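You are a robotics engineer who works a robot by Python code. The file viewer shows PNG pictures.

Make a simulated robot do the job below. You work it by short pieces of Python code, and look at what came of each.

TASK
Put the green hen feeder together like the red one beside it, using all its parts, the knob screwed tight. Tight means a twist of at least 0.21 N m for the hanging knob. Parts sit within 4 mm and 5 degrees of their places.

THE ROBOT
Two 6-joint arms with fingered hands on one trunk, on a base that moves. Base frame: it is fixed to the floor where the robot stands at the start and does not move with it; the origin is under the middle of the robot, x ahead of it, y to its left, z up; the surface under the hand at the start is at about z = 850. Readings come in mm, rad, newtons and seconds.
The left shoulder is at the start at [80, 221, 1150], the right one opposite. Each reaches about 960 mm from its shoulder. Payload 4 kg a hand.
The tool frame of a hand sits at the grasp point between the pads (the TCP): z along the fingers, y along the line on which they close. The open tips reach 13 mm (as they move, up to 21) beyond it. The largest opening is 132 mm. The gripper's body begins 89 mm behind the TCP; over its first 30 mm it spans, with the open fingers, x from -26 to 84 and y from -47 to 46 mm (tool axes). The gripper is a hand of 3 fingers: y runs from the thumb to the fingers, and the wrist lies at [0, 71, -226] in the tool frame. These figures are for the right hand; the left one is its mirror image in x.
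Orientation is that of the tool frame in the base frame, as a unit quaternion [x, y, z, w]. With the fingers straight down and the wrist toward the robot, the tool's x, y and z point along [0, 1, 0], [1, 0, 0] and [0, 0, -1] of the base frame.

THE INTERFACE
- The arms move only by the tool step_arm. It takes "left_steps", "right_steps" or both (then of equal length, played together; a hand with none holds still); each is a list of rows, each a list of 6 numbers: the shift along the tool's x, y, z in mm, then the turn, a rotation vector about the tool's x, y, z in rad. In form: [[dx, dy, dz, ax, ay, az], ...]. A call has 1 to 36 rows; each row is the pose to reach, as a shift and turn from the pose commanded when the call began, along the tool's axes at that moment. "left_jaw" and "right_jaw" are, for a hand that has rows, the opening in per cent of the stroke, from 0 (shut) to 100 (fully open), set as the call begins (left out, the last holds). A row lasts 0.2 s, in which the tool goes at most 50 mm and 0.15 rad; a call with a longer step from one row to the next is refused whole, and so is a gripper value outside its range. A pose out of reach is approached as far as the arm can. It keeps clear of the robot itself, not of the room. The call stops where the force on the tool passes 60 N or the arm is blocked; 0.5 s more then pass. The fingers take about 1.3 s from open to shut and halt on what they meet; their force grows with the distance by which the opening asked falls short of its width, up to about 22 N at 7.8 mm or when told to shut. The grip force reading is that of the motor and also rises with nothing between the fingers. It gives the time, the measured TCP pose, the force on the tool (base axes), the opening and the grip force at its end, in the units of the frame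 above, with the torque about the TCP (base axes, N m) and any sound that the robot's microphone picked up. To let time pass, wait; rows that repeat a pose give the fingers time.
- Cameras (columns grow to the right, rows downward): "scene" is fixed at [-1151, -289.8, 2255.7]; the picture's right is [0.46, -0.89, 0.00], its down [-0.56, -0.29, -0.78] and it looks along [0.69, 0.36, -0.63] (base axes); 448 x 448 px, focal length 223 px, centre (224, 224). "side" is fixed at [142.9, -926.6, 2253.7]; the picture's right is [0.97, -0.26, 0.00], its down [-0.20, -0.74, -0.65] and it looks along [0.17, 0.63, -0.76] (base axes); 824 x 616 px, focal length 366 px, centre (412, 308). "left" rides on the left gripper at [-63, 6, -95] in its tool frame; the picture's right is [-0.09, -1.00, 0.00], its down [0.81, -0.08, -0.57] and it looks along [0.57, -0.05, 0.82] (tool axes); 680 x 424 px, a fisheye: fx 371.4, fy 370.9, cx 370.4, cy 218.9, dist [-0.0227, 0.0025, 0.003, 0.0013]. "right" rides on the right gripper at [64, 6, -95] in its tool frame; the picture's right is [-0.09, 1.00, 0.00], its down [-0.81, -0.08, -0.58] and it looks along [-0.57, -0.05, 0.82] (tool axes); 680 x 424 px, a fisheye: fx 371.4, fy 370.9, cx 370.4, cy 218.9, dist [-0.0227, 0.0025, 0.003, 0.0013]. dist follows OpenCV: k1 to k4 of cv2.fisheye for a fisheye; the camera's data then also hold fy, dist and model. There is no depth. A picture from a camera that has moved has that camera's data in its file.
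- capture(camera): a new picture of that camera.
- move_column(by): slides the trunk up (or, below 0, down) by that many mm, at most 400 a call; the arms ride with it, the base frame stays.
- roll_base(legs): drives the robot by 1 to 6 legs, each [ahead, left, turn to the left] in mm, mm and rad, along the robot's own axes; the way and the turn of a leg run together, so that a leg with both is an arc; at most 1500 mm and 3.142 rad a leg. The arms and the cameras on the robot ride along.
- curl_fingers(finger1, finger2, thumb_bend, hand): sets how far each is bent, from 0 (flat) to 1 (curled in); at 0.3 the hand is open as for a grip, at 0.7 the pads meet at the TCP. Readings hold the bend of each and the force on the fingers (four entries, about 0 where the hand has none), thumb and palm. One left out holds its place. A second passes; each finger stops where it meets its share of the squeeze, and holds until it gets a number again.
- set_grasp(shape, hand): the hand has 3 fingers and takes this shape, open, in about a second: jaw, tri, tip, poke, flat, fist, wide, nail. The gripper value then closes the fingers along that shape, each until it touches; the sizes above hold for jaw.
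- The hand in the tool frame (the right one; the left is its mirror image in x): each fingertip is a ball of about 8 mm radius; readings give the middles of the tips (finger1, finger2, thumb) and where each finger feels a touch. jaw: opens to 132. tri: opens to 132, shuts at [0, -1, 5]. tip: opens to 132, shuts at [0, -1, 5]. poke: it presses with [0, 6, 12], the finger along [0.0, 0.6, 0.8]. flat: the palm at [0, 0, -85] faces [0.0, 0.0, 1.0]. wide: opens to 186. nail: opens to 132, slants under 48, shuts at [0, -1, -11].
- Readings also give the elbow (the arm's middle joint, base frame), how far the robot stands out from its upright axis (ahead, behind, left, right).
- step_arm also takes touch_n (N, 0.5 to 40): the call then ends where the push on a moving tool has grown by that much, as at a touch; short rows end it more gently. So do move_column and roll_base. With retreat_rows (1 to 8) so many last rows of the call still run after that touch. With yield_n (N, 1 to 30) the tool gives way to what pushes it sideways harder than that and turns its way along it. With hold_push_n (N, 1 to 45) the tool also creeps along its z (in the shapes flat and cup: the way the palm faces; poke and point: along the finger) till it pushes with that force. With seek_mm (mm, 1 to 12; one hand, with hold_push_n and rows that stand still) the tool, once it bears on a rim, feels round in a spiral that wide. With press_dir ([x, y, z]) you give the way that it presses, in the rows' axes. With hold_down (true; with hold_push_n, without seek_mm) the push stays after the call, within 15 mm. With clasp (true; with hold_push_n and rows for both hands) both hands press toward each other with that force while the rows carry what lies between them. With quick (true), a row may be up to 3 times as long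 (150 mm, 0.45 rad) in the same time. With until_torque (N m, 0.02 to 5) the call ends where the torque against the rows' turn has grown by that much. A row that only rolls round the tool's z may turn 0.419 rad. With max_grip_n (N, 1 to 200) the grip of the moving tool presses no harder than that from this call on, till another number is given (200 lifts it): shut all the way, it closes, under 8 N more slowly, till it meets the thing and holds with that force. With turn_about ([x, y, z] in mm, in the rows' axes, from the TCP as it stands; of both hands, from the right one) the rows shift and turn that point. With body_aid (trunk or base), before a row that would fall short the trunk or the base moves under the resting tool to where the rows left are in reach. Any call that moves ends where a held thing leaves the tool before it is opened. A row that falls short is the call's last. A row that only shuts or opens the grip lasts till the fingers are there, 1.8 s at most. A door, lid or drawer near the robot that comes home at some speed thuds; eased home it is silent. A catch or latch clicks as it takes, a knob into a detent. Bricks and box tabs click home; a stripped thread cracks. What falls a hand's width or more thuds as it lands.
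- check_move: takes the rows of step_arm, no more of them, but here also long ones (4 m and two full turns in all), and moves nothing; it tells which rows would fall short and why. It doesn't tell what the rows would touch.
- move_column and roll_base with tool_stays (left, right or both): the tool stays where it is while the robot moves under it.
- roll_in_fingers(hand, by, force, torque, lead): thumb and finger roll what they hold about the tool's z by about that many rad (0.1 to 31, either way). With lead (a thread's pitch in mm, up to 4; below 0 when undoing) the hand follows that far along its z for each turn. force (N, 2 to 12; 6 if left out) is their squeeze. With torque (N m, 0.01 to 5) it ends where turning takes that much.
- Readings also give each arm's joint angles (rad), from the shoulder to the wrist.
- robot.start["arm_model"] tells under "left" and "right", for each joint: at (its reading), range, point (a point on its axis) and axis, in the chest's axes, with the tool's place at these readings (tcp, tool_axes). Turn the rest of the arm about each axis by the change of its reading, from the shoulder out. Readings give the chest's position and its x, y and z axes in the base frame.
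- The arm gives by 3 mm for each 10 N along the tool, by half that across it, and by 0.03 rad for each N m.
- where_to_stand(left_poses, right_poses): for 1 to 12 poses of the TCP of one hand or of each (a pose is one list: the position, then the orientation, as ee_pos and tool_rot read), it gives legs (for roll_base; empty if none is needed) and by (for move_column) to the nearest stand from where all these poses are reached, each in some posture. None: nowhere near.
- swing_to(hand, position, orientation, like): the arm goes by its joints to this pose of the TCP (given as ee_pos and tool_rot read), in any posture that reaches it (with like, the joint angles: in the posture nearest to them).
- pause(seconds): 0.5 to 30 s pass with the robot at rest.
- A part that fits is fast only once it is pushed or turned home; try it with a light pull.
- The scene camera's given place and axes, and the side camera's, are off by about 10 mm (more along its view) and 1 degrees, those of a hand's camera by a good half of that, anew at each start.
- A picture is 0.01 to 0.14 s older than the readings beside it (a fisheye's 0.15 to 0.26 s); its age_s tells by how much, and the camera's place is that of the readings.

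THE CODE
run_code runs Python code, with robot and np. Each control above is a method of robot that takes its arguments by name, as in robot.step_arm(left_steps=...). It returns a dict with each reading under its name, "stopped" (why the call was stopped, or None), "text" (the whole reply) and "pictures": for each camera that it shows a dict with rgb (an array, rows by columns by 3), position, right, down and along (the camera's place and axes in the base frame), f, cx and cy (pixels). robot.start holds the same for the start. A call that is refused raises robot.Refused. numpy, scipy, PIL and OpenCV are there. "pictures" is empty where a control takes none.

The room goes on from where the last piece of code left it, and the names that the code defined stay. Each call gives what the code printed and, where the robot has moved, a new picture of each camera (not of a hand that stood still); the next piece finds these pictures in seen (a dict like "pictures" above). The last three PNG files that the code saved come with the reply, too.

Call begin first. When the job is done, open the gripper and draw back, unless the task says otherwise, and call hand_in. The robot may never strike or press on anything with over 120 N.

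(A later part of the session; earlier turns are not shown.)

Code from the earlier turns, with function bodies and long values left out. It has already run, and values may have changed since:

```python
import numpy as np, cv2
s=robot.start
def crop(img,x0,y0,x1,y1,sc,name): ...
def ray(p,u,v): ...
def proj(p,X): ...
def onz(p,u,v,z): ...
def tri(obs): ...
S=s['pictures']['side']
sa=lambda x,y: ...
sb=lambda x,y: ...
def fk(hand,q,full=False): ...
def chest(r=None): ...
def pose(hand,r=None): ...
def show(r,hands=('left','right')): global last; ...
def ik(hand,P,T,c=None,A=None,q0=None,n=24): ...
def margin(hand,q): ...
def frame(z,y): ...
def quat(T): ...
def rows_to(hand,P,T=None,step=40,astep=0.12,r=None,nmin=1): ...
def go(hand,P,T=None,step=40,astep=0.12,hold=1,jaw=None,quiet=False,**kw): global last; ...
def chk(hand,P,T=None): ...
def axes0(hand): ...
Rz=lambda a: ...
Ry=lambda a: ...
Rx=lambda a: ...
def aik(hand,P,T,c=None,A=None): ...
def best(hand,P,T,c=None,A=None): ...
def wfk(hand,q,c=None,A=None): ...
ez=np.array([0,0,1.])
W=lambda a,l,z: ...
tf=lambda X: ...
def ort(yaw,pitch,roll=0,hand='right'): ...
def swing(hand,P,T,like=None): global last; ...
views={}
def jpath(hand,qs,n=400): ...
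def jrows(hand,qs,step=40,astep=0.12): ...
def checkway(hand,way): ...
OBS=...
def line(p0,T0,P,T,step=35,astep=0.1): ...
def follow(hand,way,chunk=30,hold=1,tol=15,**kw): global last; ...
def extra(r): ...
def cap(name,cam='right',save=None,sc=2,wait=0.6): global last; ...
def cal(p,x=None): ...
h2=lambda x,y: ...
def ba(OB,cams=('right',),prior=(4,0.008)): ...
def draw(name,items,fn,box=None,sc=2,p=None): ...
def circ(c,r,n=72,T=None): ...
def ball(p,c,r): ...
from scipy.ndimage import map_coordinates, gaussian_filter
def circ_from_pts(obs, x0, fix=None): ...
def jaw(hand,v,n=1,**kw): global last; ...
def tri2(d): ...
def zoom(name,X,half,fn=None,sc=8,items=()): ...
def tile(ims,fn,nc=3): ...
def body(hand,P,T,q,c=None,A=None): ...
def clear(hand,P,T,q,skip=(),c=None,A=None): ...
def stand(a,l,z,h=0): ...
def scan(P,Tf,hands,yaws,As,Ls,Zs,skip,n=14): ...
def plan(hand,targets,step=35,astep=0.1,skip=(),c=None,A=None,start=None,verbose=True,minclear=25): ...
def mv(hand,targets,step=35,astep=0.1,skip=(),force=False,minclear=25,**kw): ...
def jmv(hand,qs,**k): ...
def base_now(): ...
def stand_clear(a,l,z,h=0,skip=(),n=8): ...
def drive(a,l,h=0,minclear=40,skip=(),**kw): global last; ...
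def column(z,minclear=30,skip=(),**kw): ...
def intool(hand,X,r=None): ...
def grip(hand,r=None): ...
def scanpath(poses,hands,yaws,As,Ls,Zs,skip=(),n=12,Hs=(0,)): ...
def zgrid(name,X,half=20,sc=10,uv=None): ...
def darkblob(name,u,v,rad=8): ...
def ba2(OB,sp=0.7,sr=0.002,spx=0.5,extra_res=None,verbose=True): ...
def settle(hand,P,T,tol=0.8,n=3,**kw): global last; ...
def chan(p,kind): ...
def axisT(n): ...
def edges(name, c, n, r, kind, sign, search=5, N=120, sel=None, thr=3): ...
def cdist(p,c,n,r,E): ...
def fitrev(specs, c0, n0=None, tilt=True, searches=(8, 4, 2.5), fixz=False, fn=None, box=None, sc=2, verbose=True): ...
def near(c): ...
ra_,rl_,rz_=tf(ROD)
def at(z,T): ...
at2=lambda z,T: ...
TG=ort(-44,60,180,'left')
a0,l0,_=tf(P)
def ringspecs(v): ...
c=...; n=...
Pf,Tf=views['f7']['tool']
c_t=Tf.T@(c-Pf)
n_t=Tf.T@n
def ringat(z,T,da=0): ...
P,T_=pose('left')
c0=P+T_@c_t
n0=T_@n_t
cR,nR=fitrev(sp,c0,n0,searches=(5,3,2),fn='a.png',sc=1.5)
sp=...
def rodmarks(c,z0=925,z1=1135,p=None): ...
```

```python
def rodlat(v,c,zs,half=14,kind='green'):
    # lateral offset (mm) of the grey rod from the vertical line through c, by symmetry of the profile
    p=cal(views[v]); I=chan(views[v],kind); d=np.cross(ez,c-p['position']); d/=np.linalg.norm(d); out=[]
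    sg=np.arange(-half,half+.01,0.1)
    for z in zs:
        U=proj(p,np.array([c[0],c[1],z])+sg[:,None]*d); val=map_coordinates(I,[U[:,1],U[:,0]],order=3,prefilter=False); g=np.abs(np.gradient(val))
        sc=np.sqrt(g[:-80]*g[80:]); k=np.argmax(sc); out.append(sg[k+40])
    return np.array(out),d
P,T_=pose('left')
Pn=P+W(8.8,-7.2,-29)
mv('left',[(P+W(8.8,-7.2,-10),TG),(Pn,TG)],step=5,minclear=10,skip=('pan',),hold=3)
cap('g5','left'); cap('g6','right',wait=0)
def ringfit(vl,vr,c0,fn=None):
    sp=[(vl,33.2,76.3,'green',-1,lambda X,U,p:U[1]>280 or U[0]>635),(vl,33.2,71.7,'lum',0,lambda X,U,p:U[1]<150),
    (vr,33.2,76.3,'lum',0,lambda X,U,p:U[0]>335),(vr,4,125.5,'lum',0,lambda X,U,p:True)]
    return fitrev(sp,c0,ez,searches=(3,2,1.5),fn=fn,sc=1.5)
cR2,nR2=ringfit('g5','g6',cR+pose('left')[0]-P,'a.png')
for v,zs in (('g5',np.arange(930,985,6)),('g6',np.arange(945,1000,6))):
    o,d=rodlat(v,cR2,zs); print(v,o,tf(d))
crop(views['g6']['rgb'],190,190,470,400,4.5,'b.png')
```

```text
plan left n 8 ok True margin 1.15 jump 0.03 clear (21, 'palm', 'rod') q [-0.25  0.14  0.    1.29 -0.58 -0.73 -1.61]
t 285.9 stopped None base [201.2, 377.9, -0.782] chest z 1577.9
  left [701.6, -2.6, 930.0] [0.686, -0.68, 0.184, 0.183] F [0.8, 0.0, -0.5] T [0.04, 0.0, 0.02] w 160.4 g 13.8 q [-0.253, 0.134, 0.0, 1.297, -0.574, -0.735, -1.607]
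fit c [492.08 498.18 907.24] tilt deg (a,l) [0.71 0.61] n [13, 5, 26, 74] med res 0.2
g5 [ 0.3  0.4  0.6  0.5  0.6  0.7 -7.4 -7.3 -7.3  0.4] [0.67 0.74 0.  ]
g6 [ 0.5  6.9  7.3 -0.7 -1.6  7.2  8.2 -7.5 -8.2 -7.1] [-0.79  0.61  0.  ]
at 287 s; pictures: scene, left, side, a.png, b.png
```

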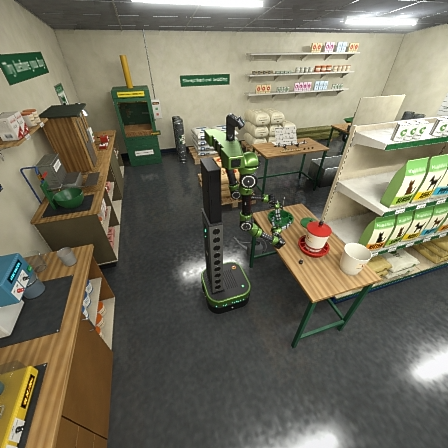

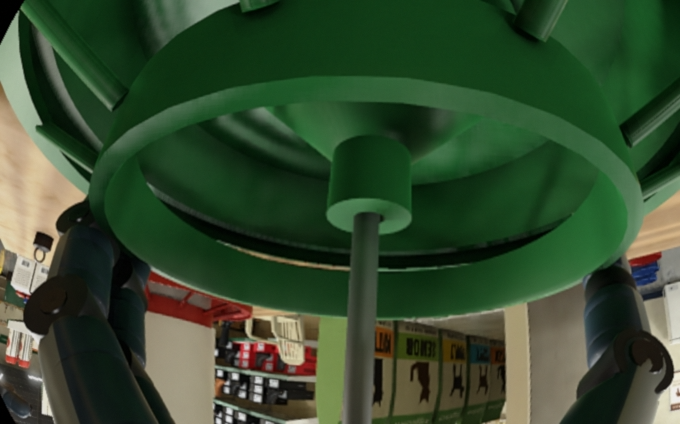

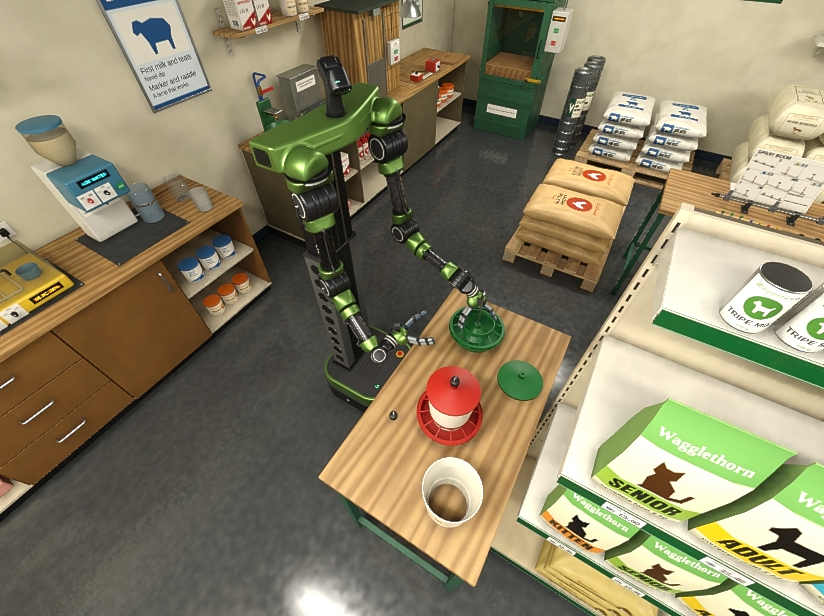

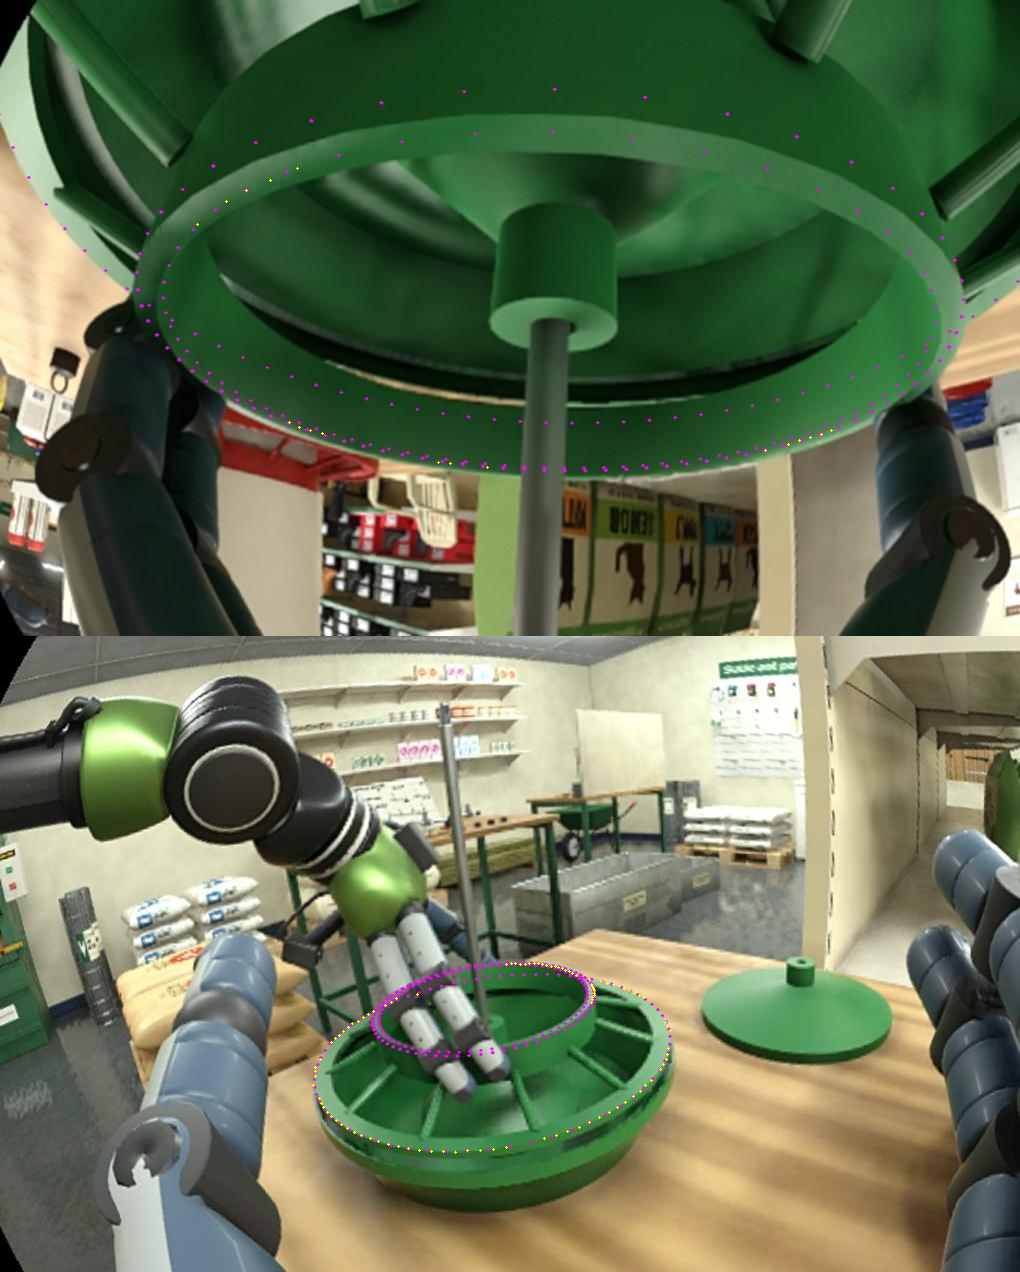

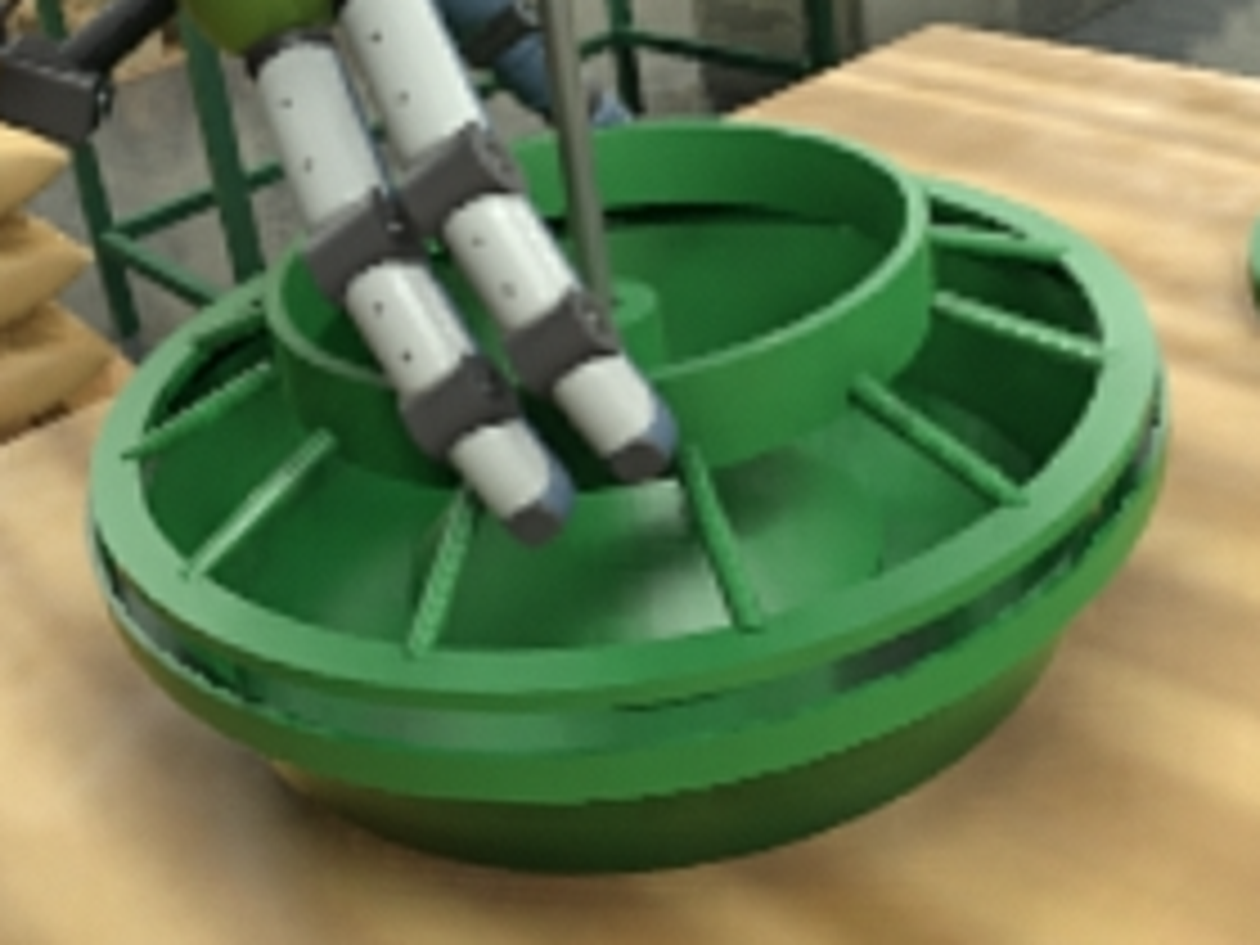

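```python
P,T_=pose('left'); z0=P[2]
r=mv('left',[(P+W(0.2,0.4,-21),T_)],step=1.2,minclear=5,skip=('pan',),touch_n=2.5)
last=robot.pause(seconds=0.8); grip('left'); print('ring base z',907+pose('left')[0][2]-z0)
cap('g7','right',wait=0); crop(views['g7']['rgb'],190,190,470,400,4.5,'b.png')
```

```text
plan left n 18 ok True margin 1.16 jump 0.02 clear (20, 'palm', 'rod') q [-0.25  0.16  0.    1.19 -0.62 -0.67 -1.55]
t 290.1 stopped stopped in row 15 (left hand): the force on the tool changed by as much as was asked; the commanded pose now lies on the row's line, as far along as the tool got base [201.2, 377.9, -0.782] chest z 1579.2
  left [701.3, -3.7, 920.6] [0.683, -0.682, 0.191, 0.178] F [-1.0, 1.8, 8.8] T [0.04, -0.13, -0.09] w 139.3 g 14.1 q [-0.258, 0.143, 0.0, 1.25, -0.62, -0.696, -1.564]
["left joints allow a turn about the tool's z of: [0.524, -5.236]", "stopped in row 15 (left hand): the force on the tool changed by as much as was asked; the commanded pose now lies on the row's line, as far along as the tool got"]
left w 143.6 g 14.0 tips [[-11.4, 81.0, 0.7], [12.5, 79.7, 2.6], [0.6, -79.9, 1.6]] ff [8.5, 7.1, 0.1, 0.0, 15.2, 0.0] touch [[-10.5, 74.8, -12.5], [10.8, 76.0, -2.7], [0.9, -73.3, -7.4]] F [-1.04, 1.79, 9.26] T [0.08, -0.26, -0.15]
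ring base z 898.4
at 291 s; pictures: scene, left, side, b.png
```

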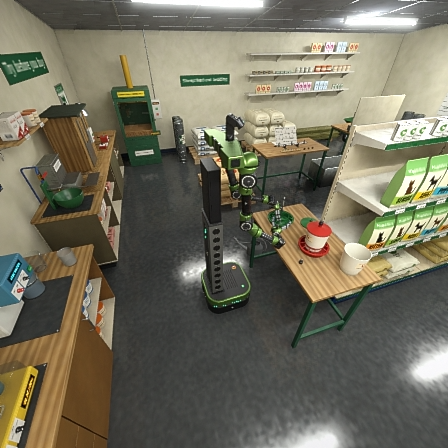

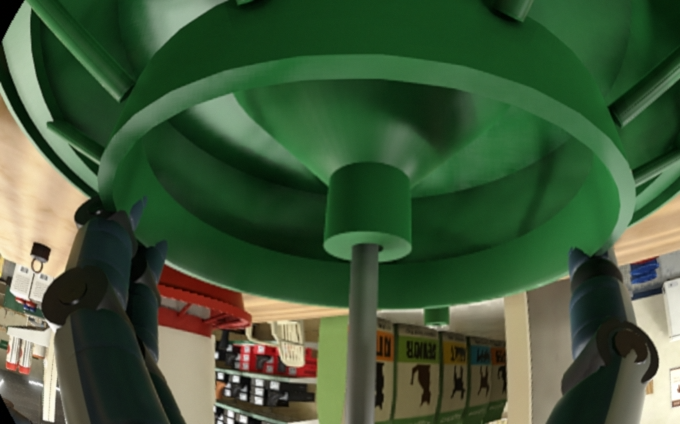

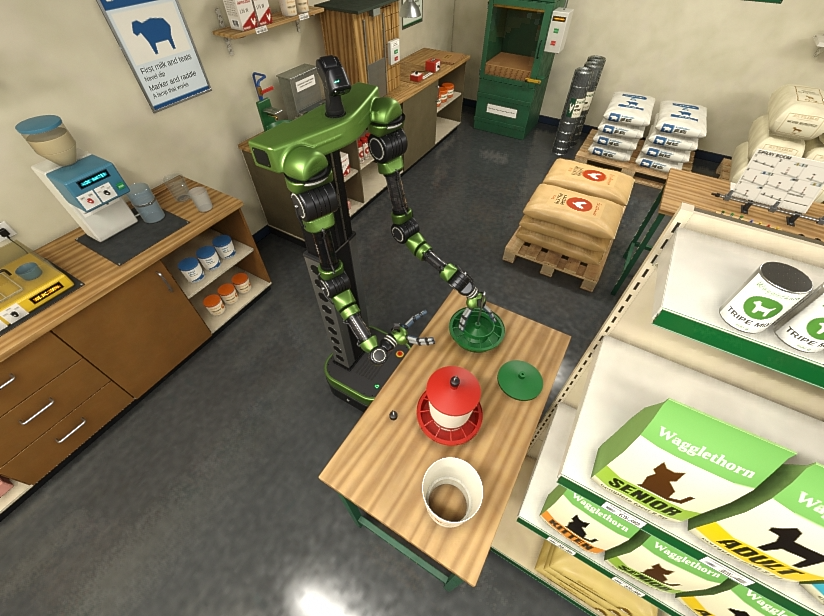

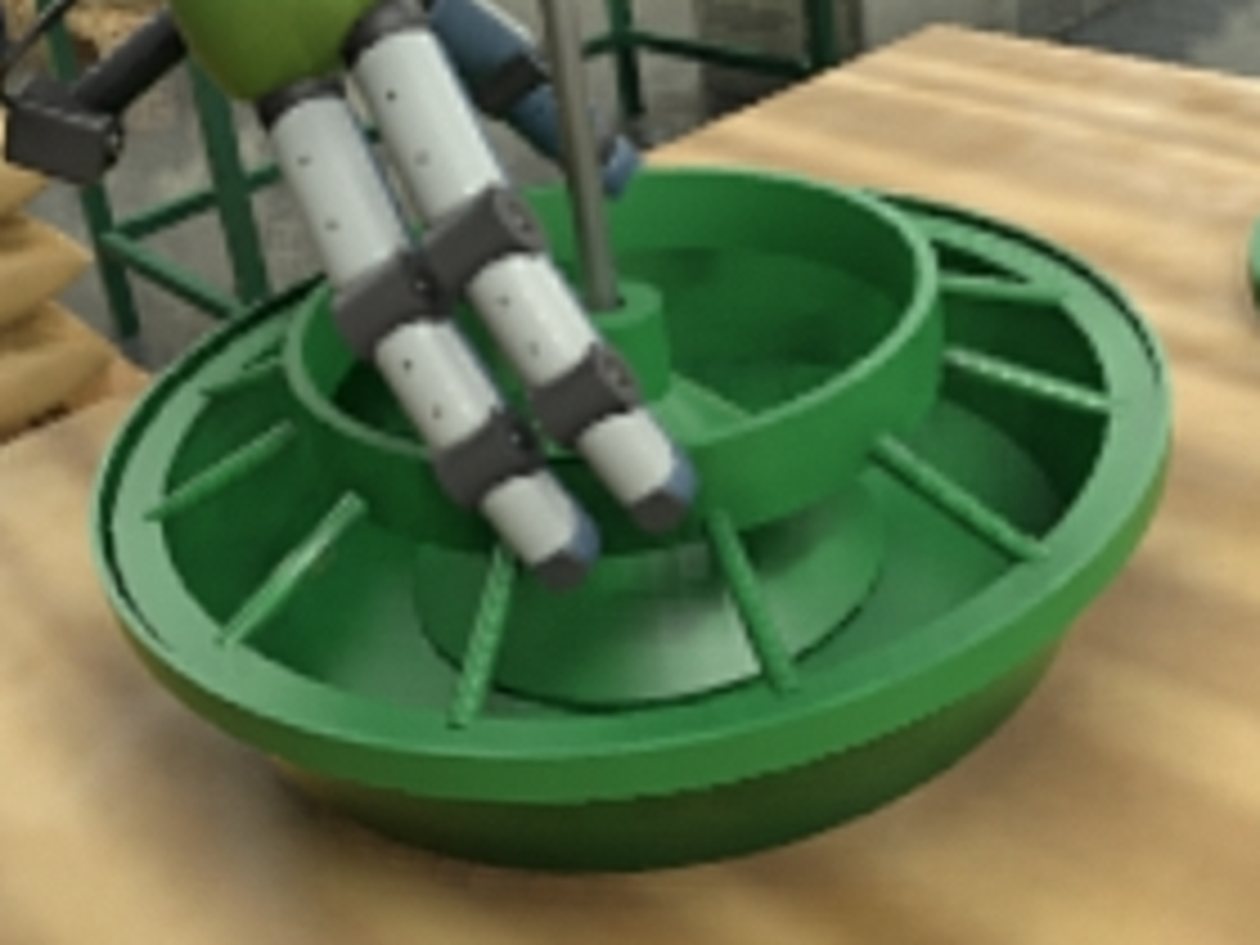

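```python
jaw('left',90,n=3); last=robot.pause(seconds=0.6); grip('left')
cap('g8','right',wait=0); crop(views['g8']['rgb'],190,190,470,400,4.5,'a.png')
P,T_=pose('left')
r=mv('left',[(P-T_[:,2]*35,T_)],step=5,minclear=5,skip=('pan',),touch_n=3); grip('left')
cap('g9','right'); crop(views['g9']['rgb'],190,190,470,400,4.5,'b.png')
```

```text
left jaw 90 w 167.5 g 0.1 tips [[-12.5, 90.8, -6.9], [12.0, 92.1, -6.3], [0.0, -91.9, -8.1]] ff [0.0, 0.0, 0.0, 0.0, 0.0, 0.1] bend [0.14, 0.13, 0.32] F [0.3, -0.1, -0.8] ["left joints allow a turn about the tool's z of: [0.524, -5.236]"]
left w 167.5 g 0.1 tips [[-12.5, 90.8, -6.9], [12.0, 92.1, -6.3], [0.0, -91.9, -8.1]] ff [0.0, 0.0, 0.0, 0.1, 0.0, 0.0] touch None F [0.28, 0.21, -0.36] T [-0.02, 0.0, -0.02]
plan left n 7 ok True margin 1.15 jump 0.03 clear (21, 'palm', 'rod') q [-0.23  0.08  0.    1.41 -0.54 -0.77 -1.68]
t 295.9 stopped None base [201.2, 377.9, -0.782] chest z 1578.9
  left [701.2, 14.6, 947.9] [0.684, -0.682, 0.184, 0.181] F [-0.5, -0.2, 0.1] T [-0.02, 0.0, -0.02] w 167.5 g 0.1 q [-0.234, 0.082, 0.0, 1.408, -0.527, -0.777, -1.682]
left w 167.5 g 0.1 tips [[-12.5, 90.8, -6.9], [12.0, 92.1, -6.3], [0.0, -91.9, -8.1]] ff [0.1, 0.0, 0.1, 0.0, 0.0, 0.0] touch None F [-0.5, -0.2, 0.1] T [-0.02, 0.0, -0.02]
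at 296 s; pictures: scene, left, side, a.png, b.png
```

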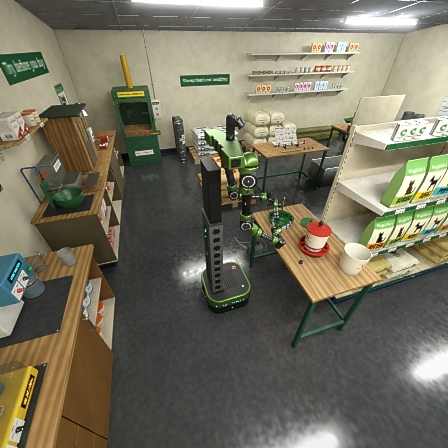

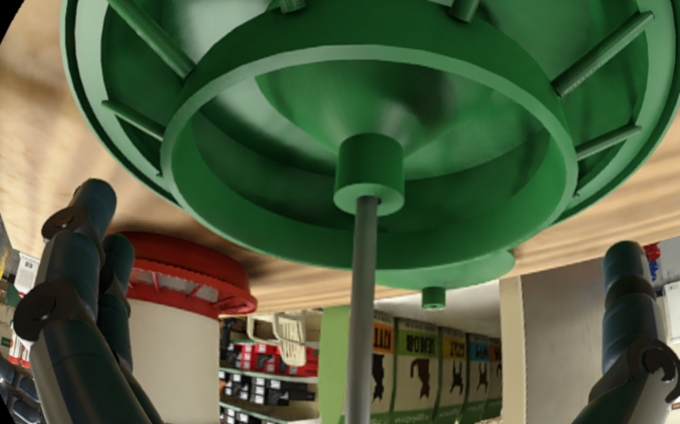

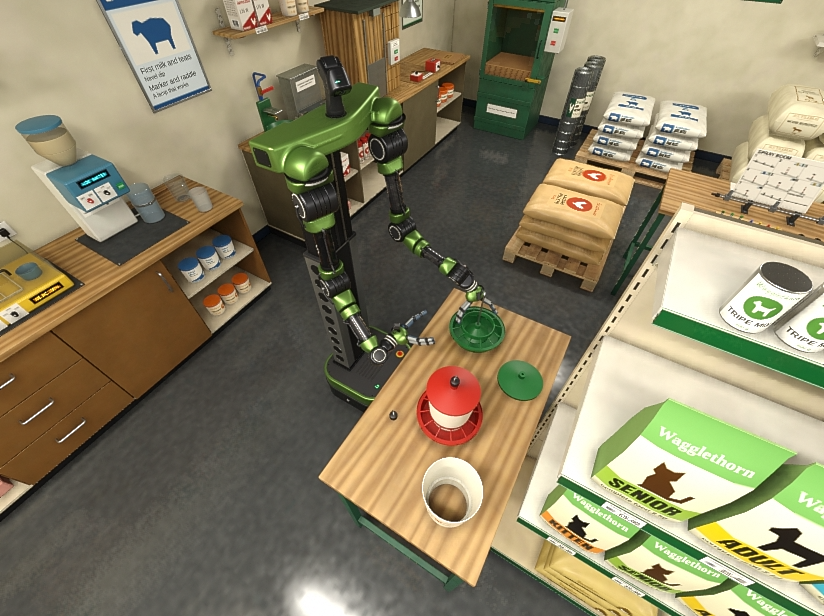

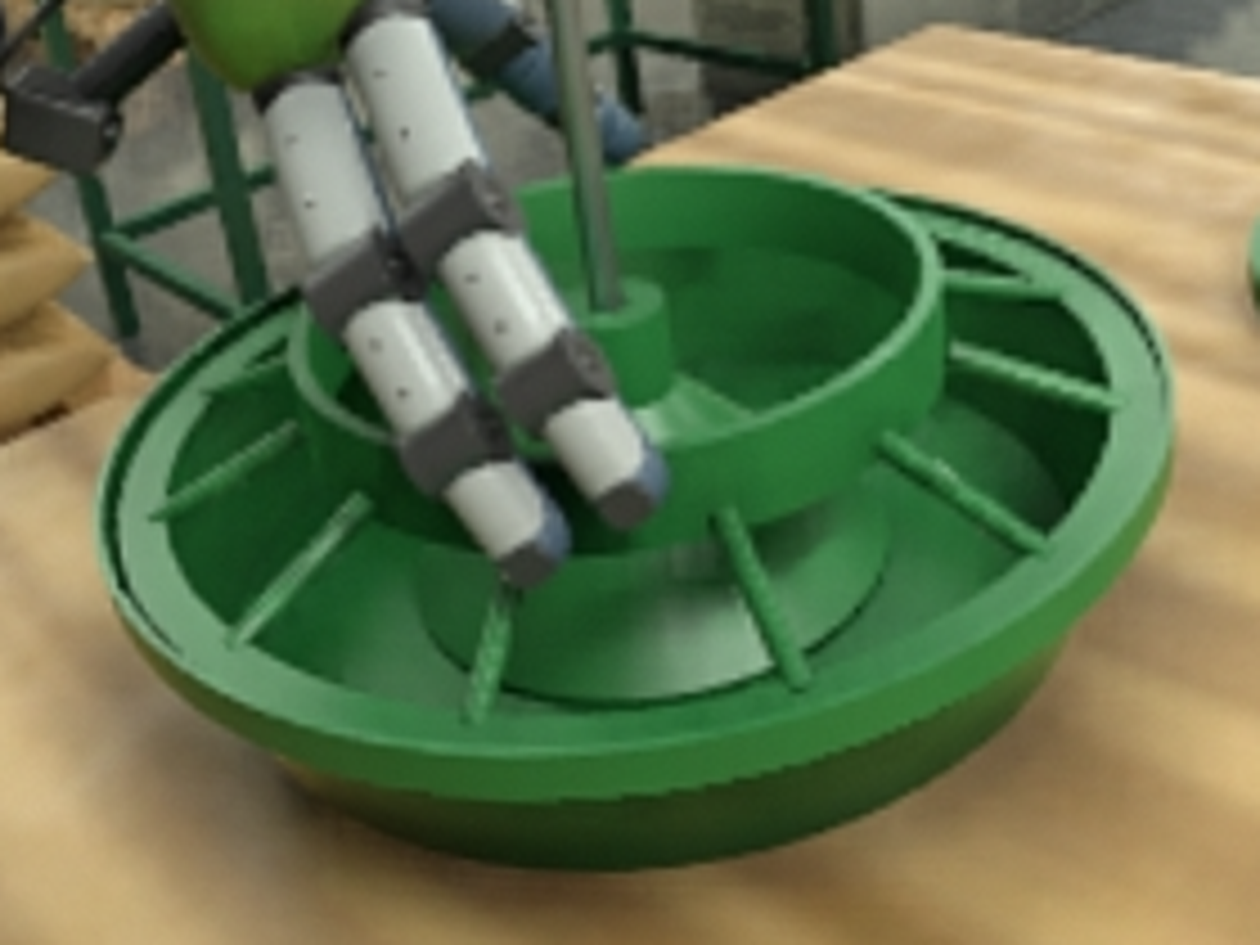

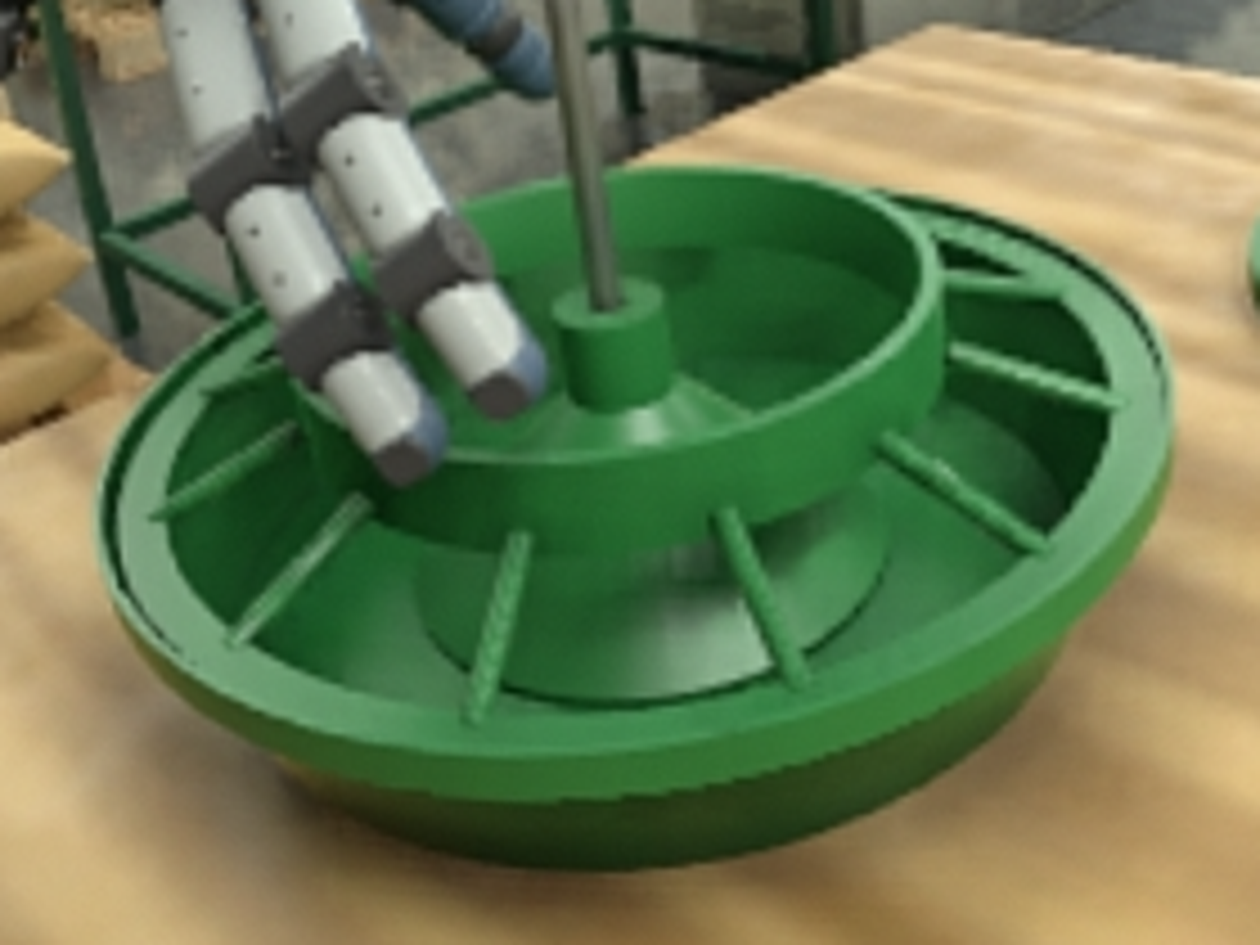

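```python
P,T_=pose('left'); mv('left',[(P-T_[:,2]*110,T_)],step=20,minclear=10,skip=('pan',))
cap('h1','left'); cap('h2','right',wait=0)
sp=[('h2',33.2,76.3,'lum',0,None),('h1',33.2,76.3,'lum',0,None),('h1',33.2,71.7,'lum',0,None)]
cS,nS=fitrev(sp,W(492,498,891),searches=(4,3,2),fn='a.png',sc=1.5)
def baseclear(a,l,h):
    Rm=Rz(np.radians(h))[:2,:2]; out=1e9
    for seg in [((305,-347),(850,-347)),((305,680),(850,680)),((935,-125),(2000,-125))]:
        for t in np.linspace(0,1,12):
            x=Rm.T@(np.array(seg[0])*(1-t)+np.array(seg[1])*t-[a,l]); d=np.abs(x)-[255-90,245-90]
            out=min(out,np.linalg.norm(np.maximum(d,0))-90-25)
    return out
def rimposes(c,zrim,h,phi,depth=24,r=88):
    f=W(np.cos(np.radians(h)),np.sin(np.radians(h)),0); lf=np.cross(ez,f); out={}
    for hand,sg in(('left',1),('right',-1)):
        T=ort(h,phi,0,hand); out[hand]=(W(c[0],c[1],zrim-depth)+sg*lf*r-T[:,2]*5,T)
    return out
res=[]
for h in (0,15,30,45,60,90):
  for d in (550,600,650,700,750,800):
    a,l=709-d*np.cos(np.radians(h)),-223-d*np.sin(np.radians(h)); bc=baseclear(a,l,h)
    if bc<25: continue
    for z in (1200,1270):
      for phi in (30,40,50,60):
        c,A=stand(a,l,z,h); ps=rimposes((709,-223),1052,h,phi); m=9; cl=(1e9,)
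        for hand in ps:
            q,mm=best(hand,*ps[hand],c,A); m=min(m,mm)
            if q is not None: cl=min(cl,clear(hand,*ps[hand],q,('hop',),c,A),key=lambda k:k[0])
        if m>0.12: res.append((cl,round(m,2),h,d,round(a),round(l),z,phi,round(bc),q))
res.sort(key=lambda x:-min(x[0][0],x[1]*200))
for hh in (0,15,30,45,60,90):
    for x in [x for x in res if x[2]==hh][:3]: print(x)
```

```text
plan left n 6 ok True margin 0.74 jump 0.08 clear (45, 'palm', 'rod') q [-0.15 -0.04  0.    1.83 -0.36 -1.01 -1.94]
t 298.2 stopped None base [201.2, 377.9, -0.782] chest z 1578.9
  left [700.9, 71.0, 1042.1] [0.684, -0.682, 0.184, 0.181] F [0.3, -0.3, 0.4] T [0.01, -0.01, -0.01] w 167.5 g 0.2 q [-0.154, -0.051, 0.0, 1.838, -0.36, -1.012, -1.939]
fit c [492.06 497.64 893.19] tilt deg (a,l) [0.85 1.61] n [71, 51, 56] med res 0.51
((18, 'fore', 'red'), 0.41, 0, 800, -91, -223, 1270, 60, 116, array([-0.1 ,  0.87,  0.  ,  1.32,  0.65, -1.59,  1.7 ]))
((13, 'fore', 'red'), 0.52, 0, 800, -91, -223, 1270, 50, 116, array([-0.11,  0.76,  0.  ,  1.47,  0.63, -1.49,  1.61]))
((8, 'fore', 'red'), 0.65, 0, 800, -91, -223, 1270, 40, 116, array([-0.11,  0.65,  0.  ,  1.58,  0.63, -1.35,  1.5 ]))
((69, 'fore', 'red'), 0.41, 15, 800, -64, -430, 1270, 60, 98, array([-0.1 ,  0.87,  0.  ,  1.32,  0.65, -1.59,  1.7 ]))
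((66, 'fore', 'red'), 0.52, 15, 800, -64, -430, 1270, 50, 98, array([-0.11,  0.76,  0.  ,  1.47,  0.63, -1.49,  1.61]))
((61, 'fore', 'red'), 0.44, 15, 750, -15, -417, 1270, 50, 48, array([-0.12,  0.65,  0.  ,  1.69,  0.62, -1.57,  1.68]))
((102, 'palm', 'red'), 0.52, 30, 800, 16, -623, 1270, 50, 108, array([-0.11,  0.76,  0.  ,  1.47,  0.63, -1.49,  1.61]))
((97, 'upper', 'table'), 0.65, 30, 800, 16, -623, 1270, 40, 108, array([-0.11,  0.65,  0.  ,  1.58,  0.63, -1.35,  1.5 ]))
((89, 'upper', 'table'), 0.81, 30, 800, 16, -623, 1270, 30, 108, array([-0.12,  0.55,  0.  ,  1.65,  0.65, -1.2 ,  1.37]))
((113, 'upper', 'table'), 0.52, 45, 800, 143, -789, 1270, 50, 150, array([-0.11,  0.76,  0.  ,  1.47,  0.63, -1.49,  1.61]))
((90, 'upper', 'table'), 0.65, 45, 800, 143, -789, 1270, 40, 150, array([-0.11,  0.65,  0.  ,  1.58,  0.63, -1.35,  1.5 ]))
((83, 'upper', 'table'), 0.44, 45, 750, 179, -753, 1270, 50, 101, array([-0.12,  0.65,  0.  ,  1.69,  0.62, -1.57,  1.68]))
((141, 'fore', 'table'), 0.81, 60, 800, 309, -916, 1270, 30, 237, array([-0.12,  0.55,  0.  ,  1.65,  0.65, -1.2 ,  1.37]))
((145, 'upper', 'table'), 0.65, 60, 800, 309, -916, 1270, 40, 237, array([-0.11,  0.65,  0.  ,  1.58,  0.63, -1.35,  1.5 ]))
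((119, 'fore', 'table'), 0.72, 60, 750, 334, -873, 1270, 30, 191, array([-0.13,  0.44,  0.  ,  1.84,  0.62, -1.25,  1.43]))
((177, 'cam', 'shelf'), 0.81, 90, 800, 709, -1023, 1270, 30, 396, array([-0.12,  0.55,  0.  ,  1.65,  0.65, -1.2 ,  1.37]))
((177, 'cam', 'shelf'), 0.72, 90, 750, 709, -973, 1270, 30, 346, array([-0.13,  0.44,  0.  ,  1.84,  0.62, -1.25,  1.43]))
((177, 'cam', 'shelf'), 0.69, 90, 800, 709, -1023, 1200, 30, 396, array([-0.12,  0.66,  0.  ,  1.7 ,  0.62, -1.32,  1.47]))
at 299 s; pictures: scene, left, side, a.png
```

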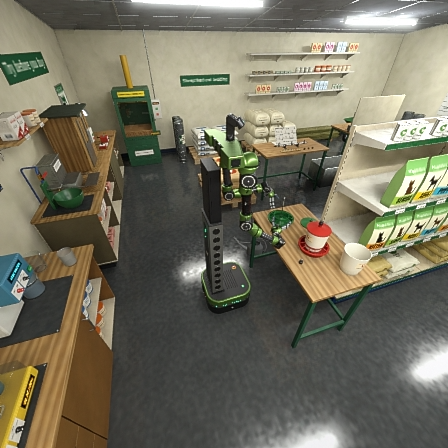

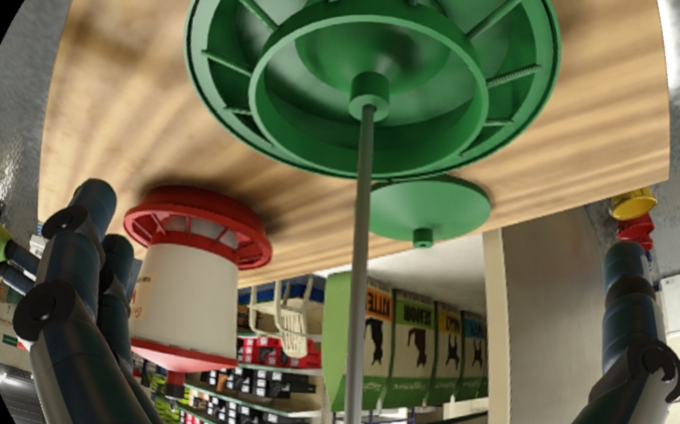

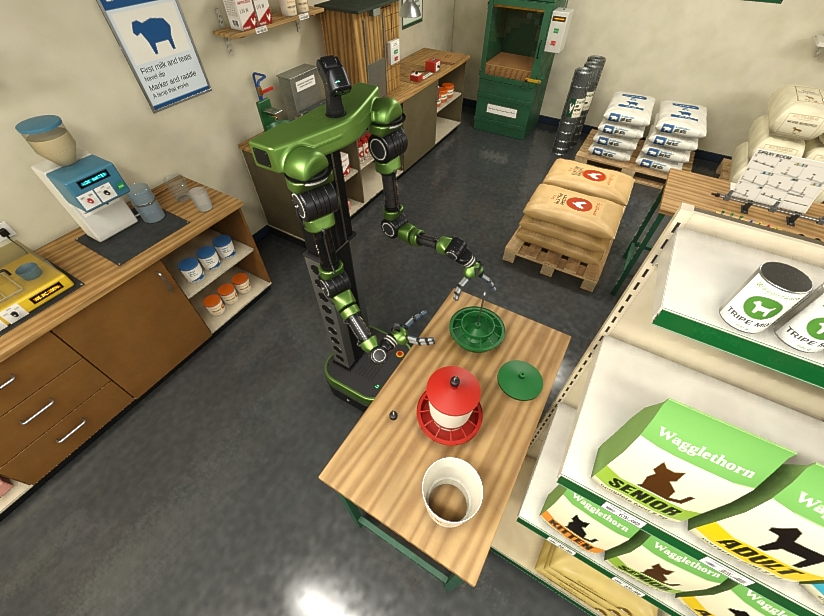

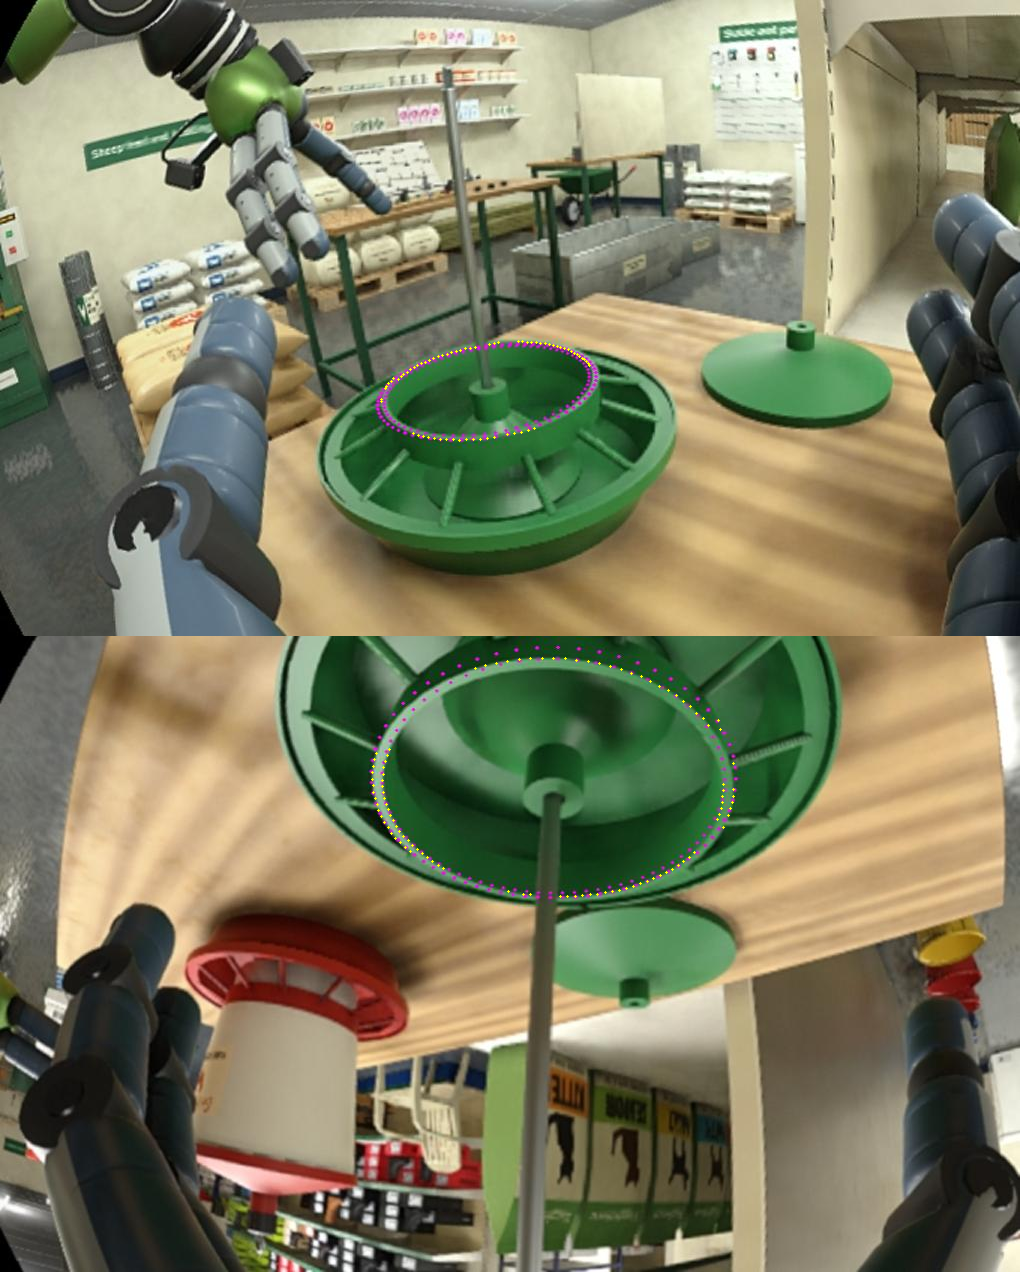

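```python
sp=[('h2',33.2,76.3,'lum',-1,None),('h2',33.2,71.7,'lum',1,None),('h1',33.2,76.3,'lum',-1,None),('h1',33.2,71.7,'lum',1,None)]
cS,nS=fitrev(sp,W(492,498,891),searches=(5,3,2))
print('counter edge',[tf(onz(S,u,v,900)).round() for u,v in((243,207),(150,262),(0,352),(247,172))])
print('bin',tf(onz(cal(views['f1']),*h2(150,268),250)),tf(onz(cal(views['f1']),*h2(190,170),0)))
p0={**s['pictures']['right']}
OBS['pan']=(492,498,130,850,903); OBS['collar']=(492,498,77,850,927)
P,T_=pose('left'); mv('left',[(P+W(-60,20,60),T_)],step=25)
drive(-340,300)
last=robot.set_grasp(shape='jaw',hand='left')
HH=30; DD=780; PHI=45
ba_,bl_=709-DD*np.cos(np.radians(HH)),-223-DD*np.sin(np.radians(HH)); print(ba_,bl_,baseclear(ba_,bl_,HH))
c,A=stand(ba_,bl_,1255,HH); ps=rimposes((709,-223),1052,HH,PHI,26,87.7); QH={}
for hand in ps:
    QH[hand],m=best(hand,*ps[hand],c,A); print(hand,QH[hand],m,clear(hand,*ps[hand],QH[hand],('hop',),c,A))
```

```text
fit c [494.16 496.44 894.67] tilt deg (a,l) [0.32 0.09] n [86, 113, 110, 118] med res 0.25
counter edge [array([-1174.,   624.,   900.]), array([-1217.,     4.,   900.]), array([-1257.,  -696.,   900.]), array([-1476.,   940.,   900.])]
bin [  283.16 -1741.47   250.  ] [  257.4  -1709.95     0.  ]
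plan left n 4 ok True margin 0.43 jump 0.08 clear (108, 'palm', 'rod') q [-0.11 -0.18  0.    2.14 -0.3  -1.16 -2.04]
t 300.3 stopped None base [201.2, 377.9, -0.782] chest z 1578.2
  left [672.8, 126.3, 1101.0] [0.685, -0.682, 0.184, 0.18] F [-0.4, 0.6, -0.5] T [0.02, 0.0, 0.01] w 167.5 g 0.0 q [-0.119, -0.182, 0.0, 2.145, -0.304, -1.168, -2.039]
{'left': ((165, 'palm', 'rod'), array([ 166.,  457., 1105.])), 'right': ((103, 'fore', 'table'), array([ 128.,  165., 1062.]))}
t 302.9 stopped None base [-28.0, 446.5, -0.783] chest z 1578.9
  left [448.8, 202.7, 1101.5] [0.685, -0.681, 0.183, 0.181] F [0.0, 0.5, -0.2] T [0.01, 0.02, 0.01] w 167.5 g 0.1 q [-0.119, -0.183, 0.0, 2.143, -0.302, -1.166, -2.039]
  right [217.0, 21.1, 1060.6] [0.609, -0.025, 0.792, 0.032] F [0.4, -0.9, -0.2] T [-0.01, -0.01, 0.0] w 131.5 g 0.0 q [0.384, -0.073, 0.0, 1.134, 1.639, -1.866, -0.648]
(array([-338.06,  293.03]), 0.01100000000000001) []
33.50018504813784 -613.0 88.12573687108681
left [-0.11  0.68  0.    1.63  0.62 -1.48  1.6 ] 0.5292342900021596 (82, 'upper', 'table')
right [-0.12  0.68  0.    1.63  0.62 -1.48  1.61] 0.5288994700288654 (200, 'upper', 'table')
at 304 s; pictures: scene, right, left, side
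```

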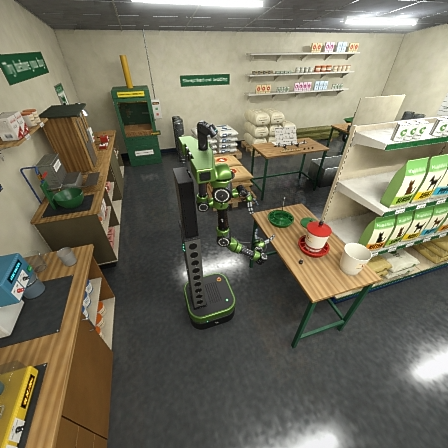

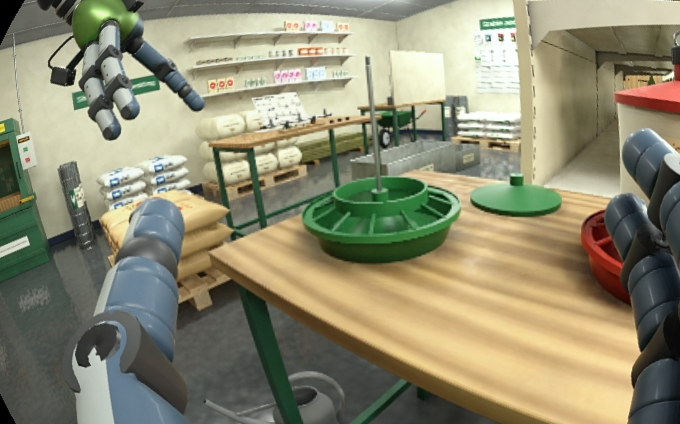

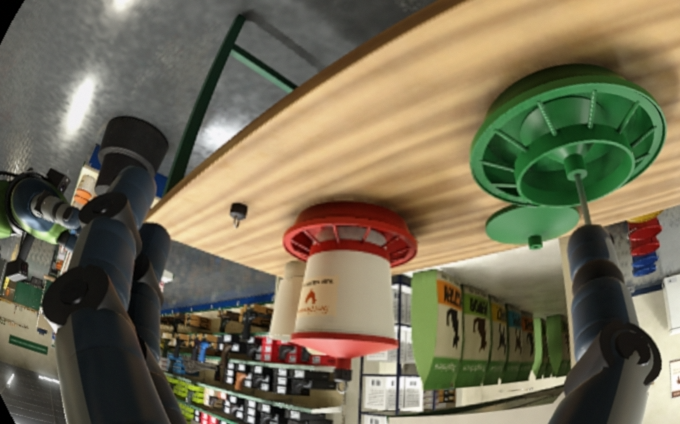

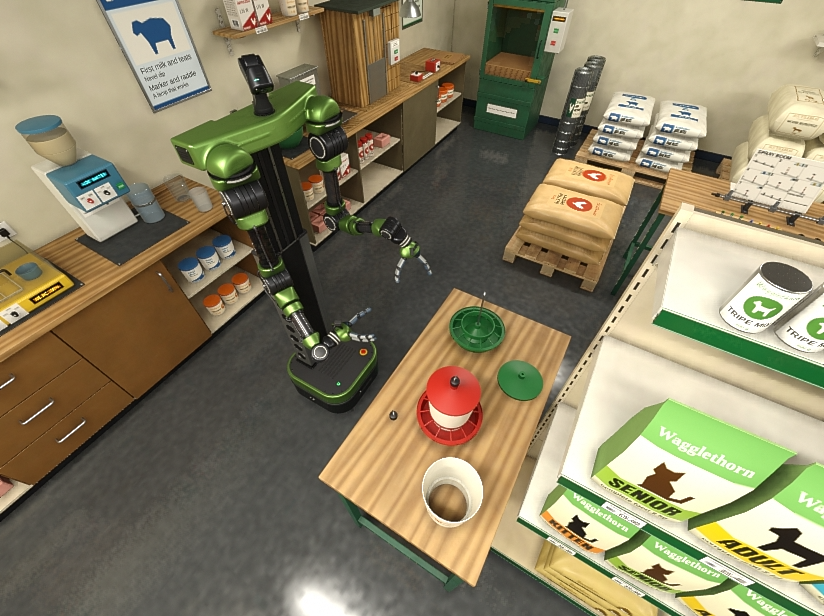

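```python
jaw('left',40); jaw('right',40)
jmv('left',[[0.3,0.4,0,2.0,0,-1.3,-2.0],[0.3,0.6,0,1.75,0.62,-1.48,1.6]],minclear=80)
jmv('right',[[0.35,0.3,0,1.7,1.1,-1.6,0.4],[0.2,0.6,0,1.75,0.62,-1.48,1.6],QH['right']],minclear=80)
jmv('left',[QH['left']],minclear=80)
```

```text
left jaw 40 w 52.8 g 0.1 tips [[-12.2, 34.6, 6.0], [11.7, 33.9, 4.5], [-0.6, -35.4, 4.0]] ff [0.1, 0.0, 0.1, 0.0, 0.1, 0.0] bend [0.54, 0.54, 0.54] F [-0.1, -0.3, 0.0] ["left joints allow a turn about the tool's z of: [0.698, -1.222]"]
right jaw 40 w 52.7 g 0.1 tips [[11.5, 33.6, 5.1], [-12.3, 35.0, 4.6], [-0.7, -35.6, 3.3]] ff [0.1, 0.1, 0.0, 0.0, 0.1, 0.1] bend [0.54, 0.54, 0.54] F [0.2, 0.5, 0.1] ["right joints allow a turn about the tool's z of: [0.524, -2.269]"]
jmv n 43 clear (278, 'palm', 'rod') min tcp z 1124 end [ 408.63  680.76 1353.37]
t 318.4 stopped None base [-27.9, 446.5, -0.783] chest z 1578.5
  left [770.5, 185.0, 1353.5] [0.168, 0.898, -0.077, 0.399] F [-0.2, 0.5, -0.6] T [-0.05, -0.02, 0.03] w 52.8 g 0.0 q [0.298, 0.592, 0.0, 1.773, 0.618, -1.487, 1.607]
jmv n 25 clear (225, 'palm', 'red') min tcp z 1071 end [ 444.06  222.24 1351.86]
t 324.7 stopped None base [-27.9, 446.5, -0.783] chest z 1579.3
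  right [470.9, -160.2, 1352.5] [0.854, -0.352, 0.353, 0.147] F [-0.7, -0.4, -0.4] T [-0.01, -0.01, 0.02] w 52.7 g 0.1 q [-0.122, 0.674, 0.0, 1.646, 0.611, -1.487, 1.616]
jmv n 9 clear (286, 'palm', 'rod') min tcp z 1352 end [ 441.81  395.77 1351.85]
t 327.1 stopped None base [-27.9, 446.5, -0.783] chest z 1579.3
  left [593.3, -37.9, 1351.8] [0.353, 0.854, -0.145, 0.353] F [-0.9, 0.0, 0.0] T [0.0, -0.02, 0.0] w 52.8 g 0.0 q [-0.115, 0.674, 0.0, 1.641, 0.618, -1.487, 1.609]
at 327 s; pictures: scene, right, left, side
```

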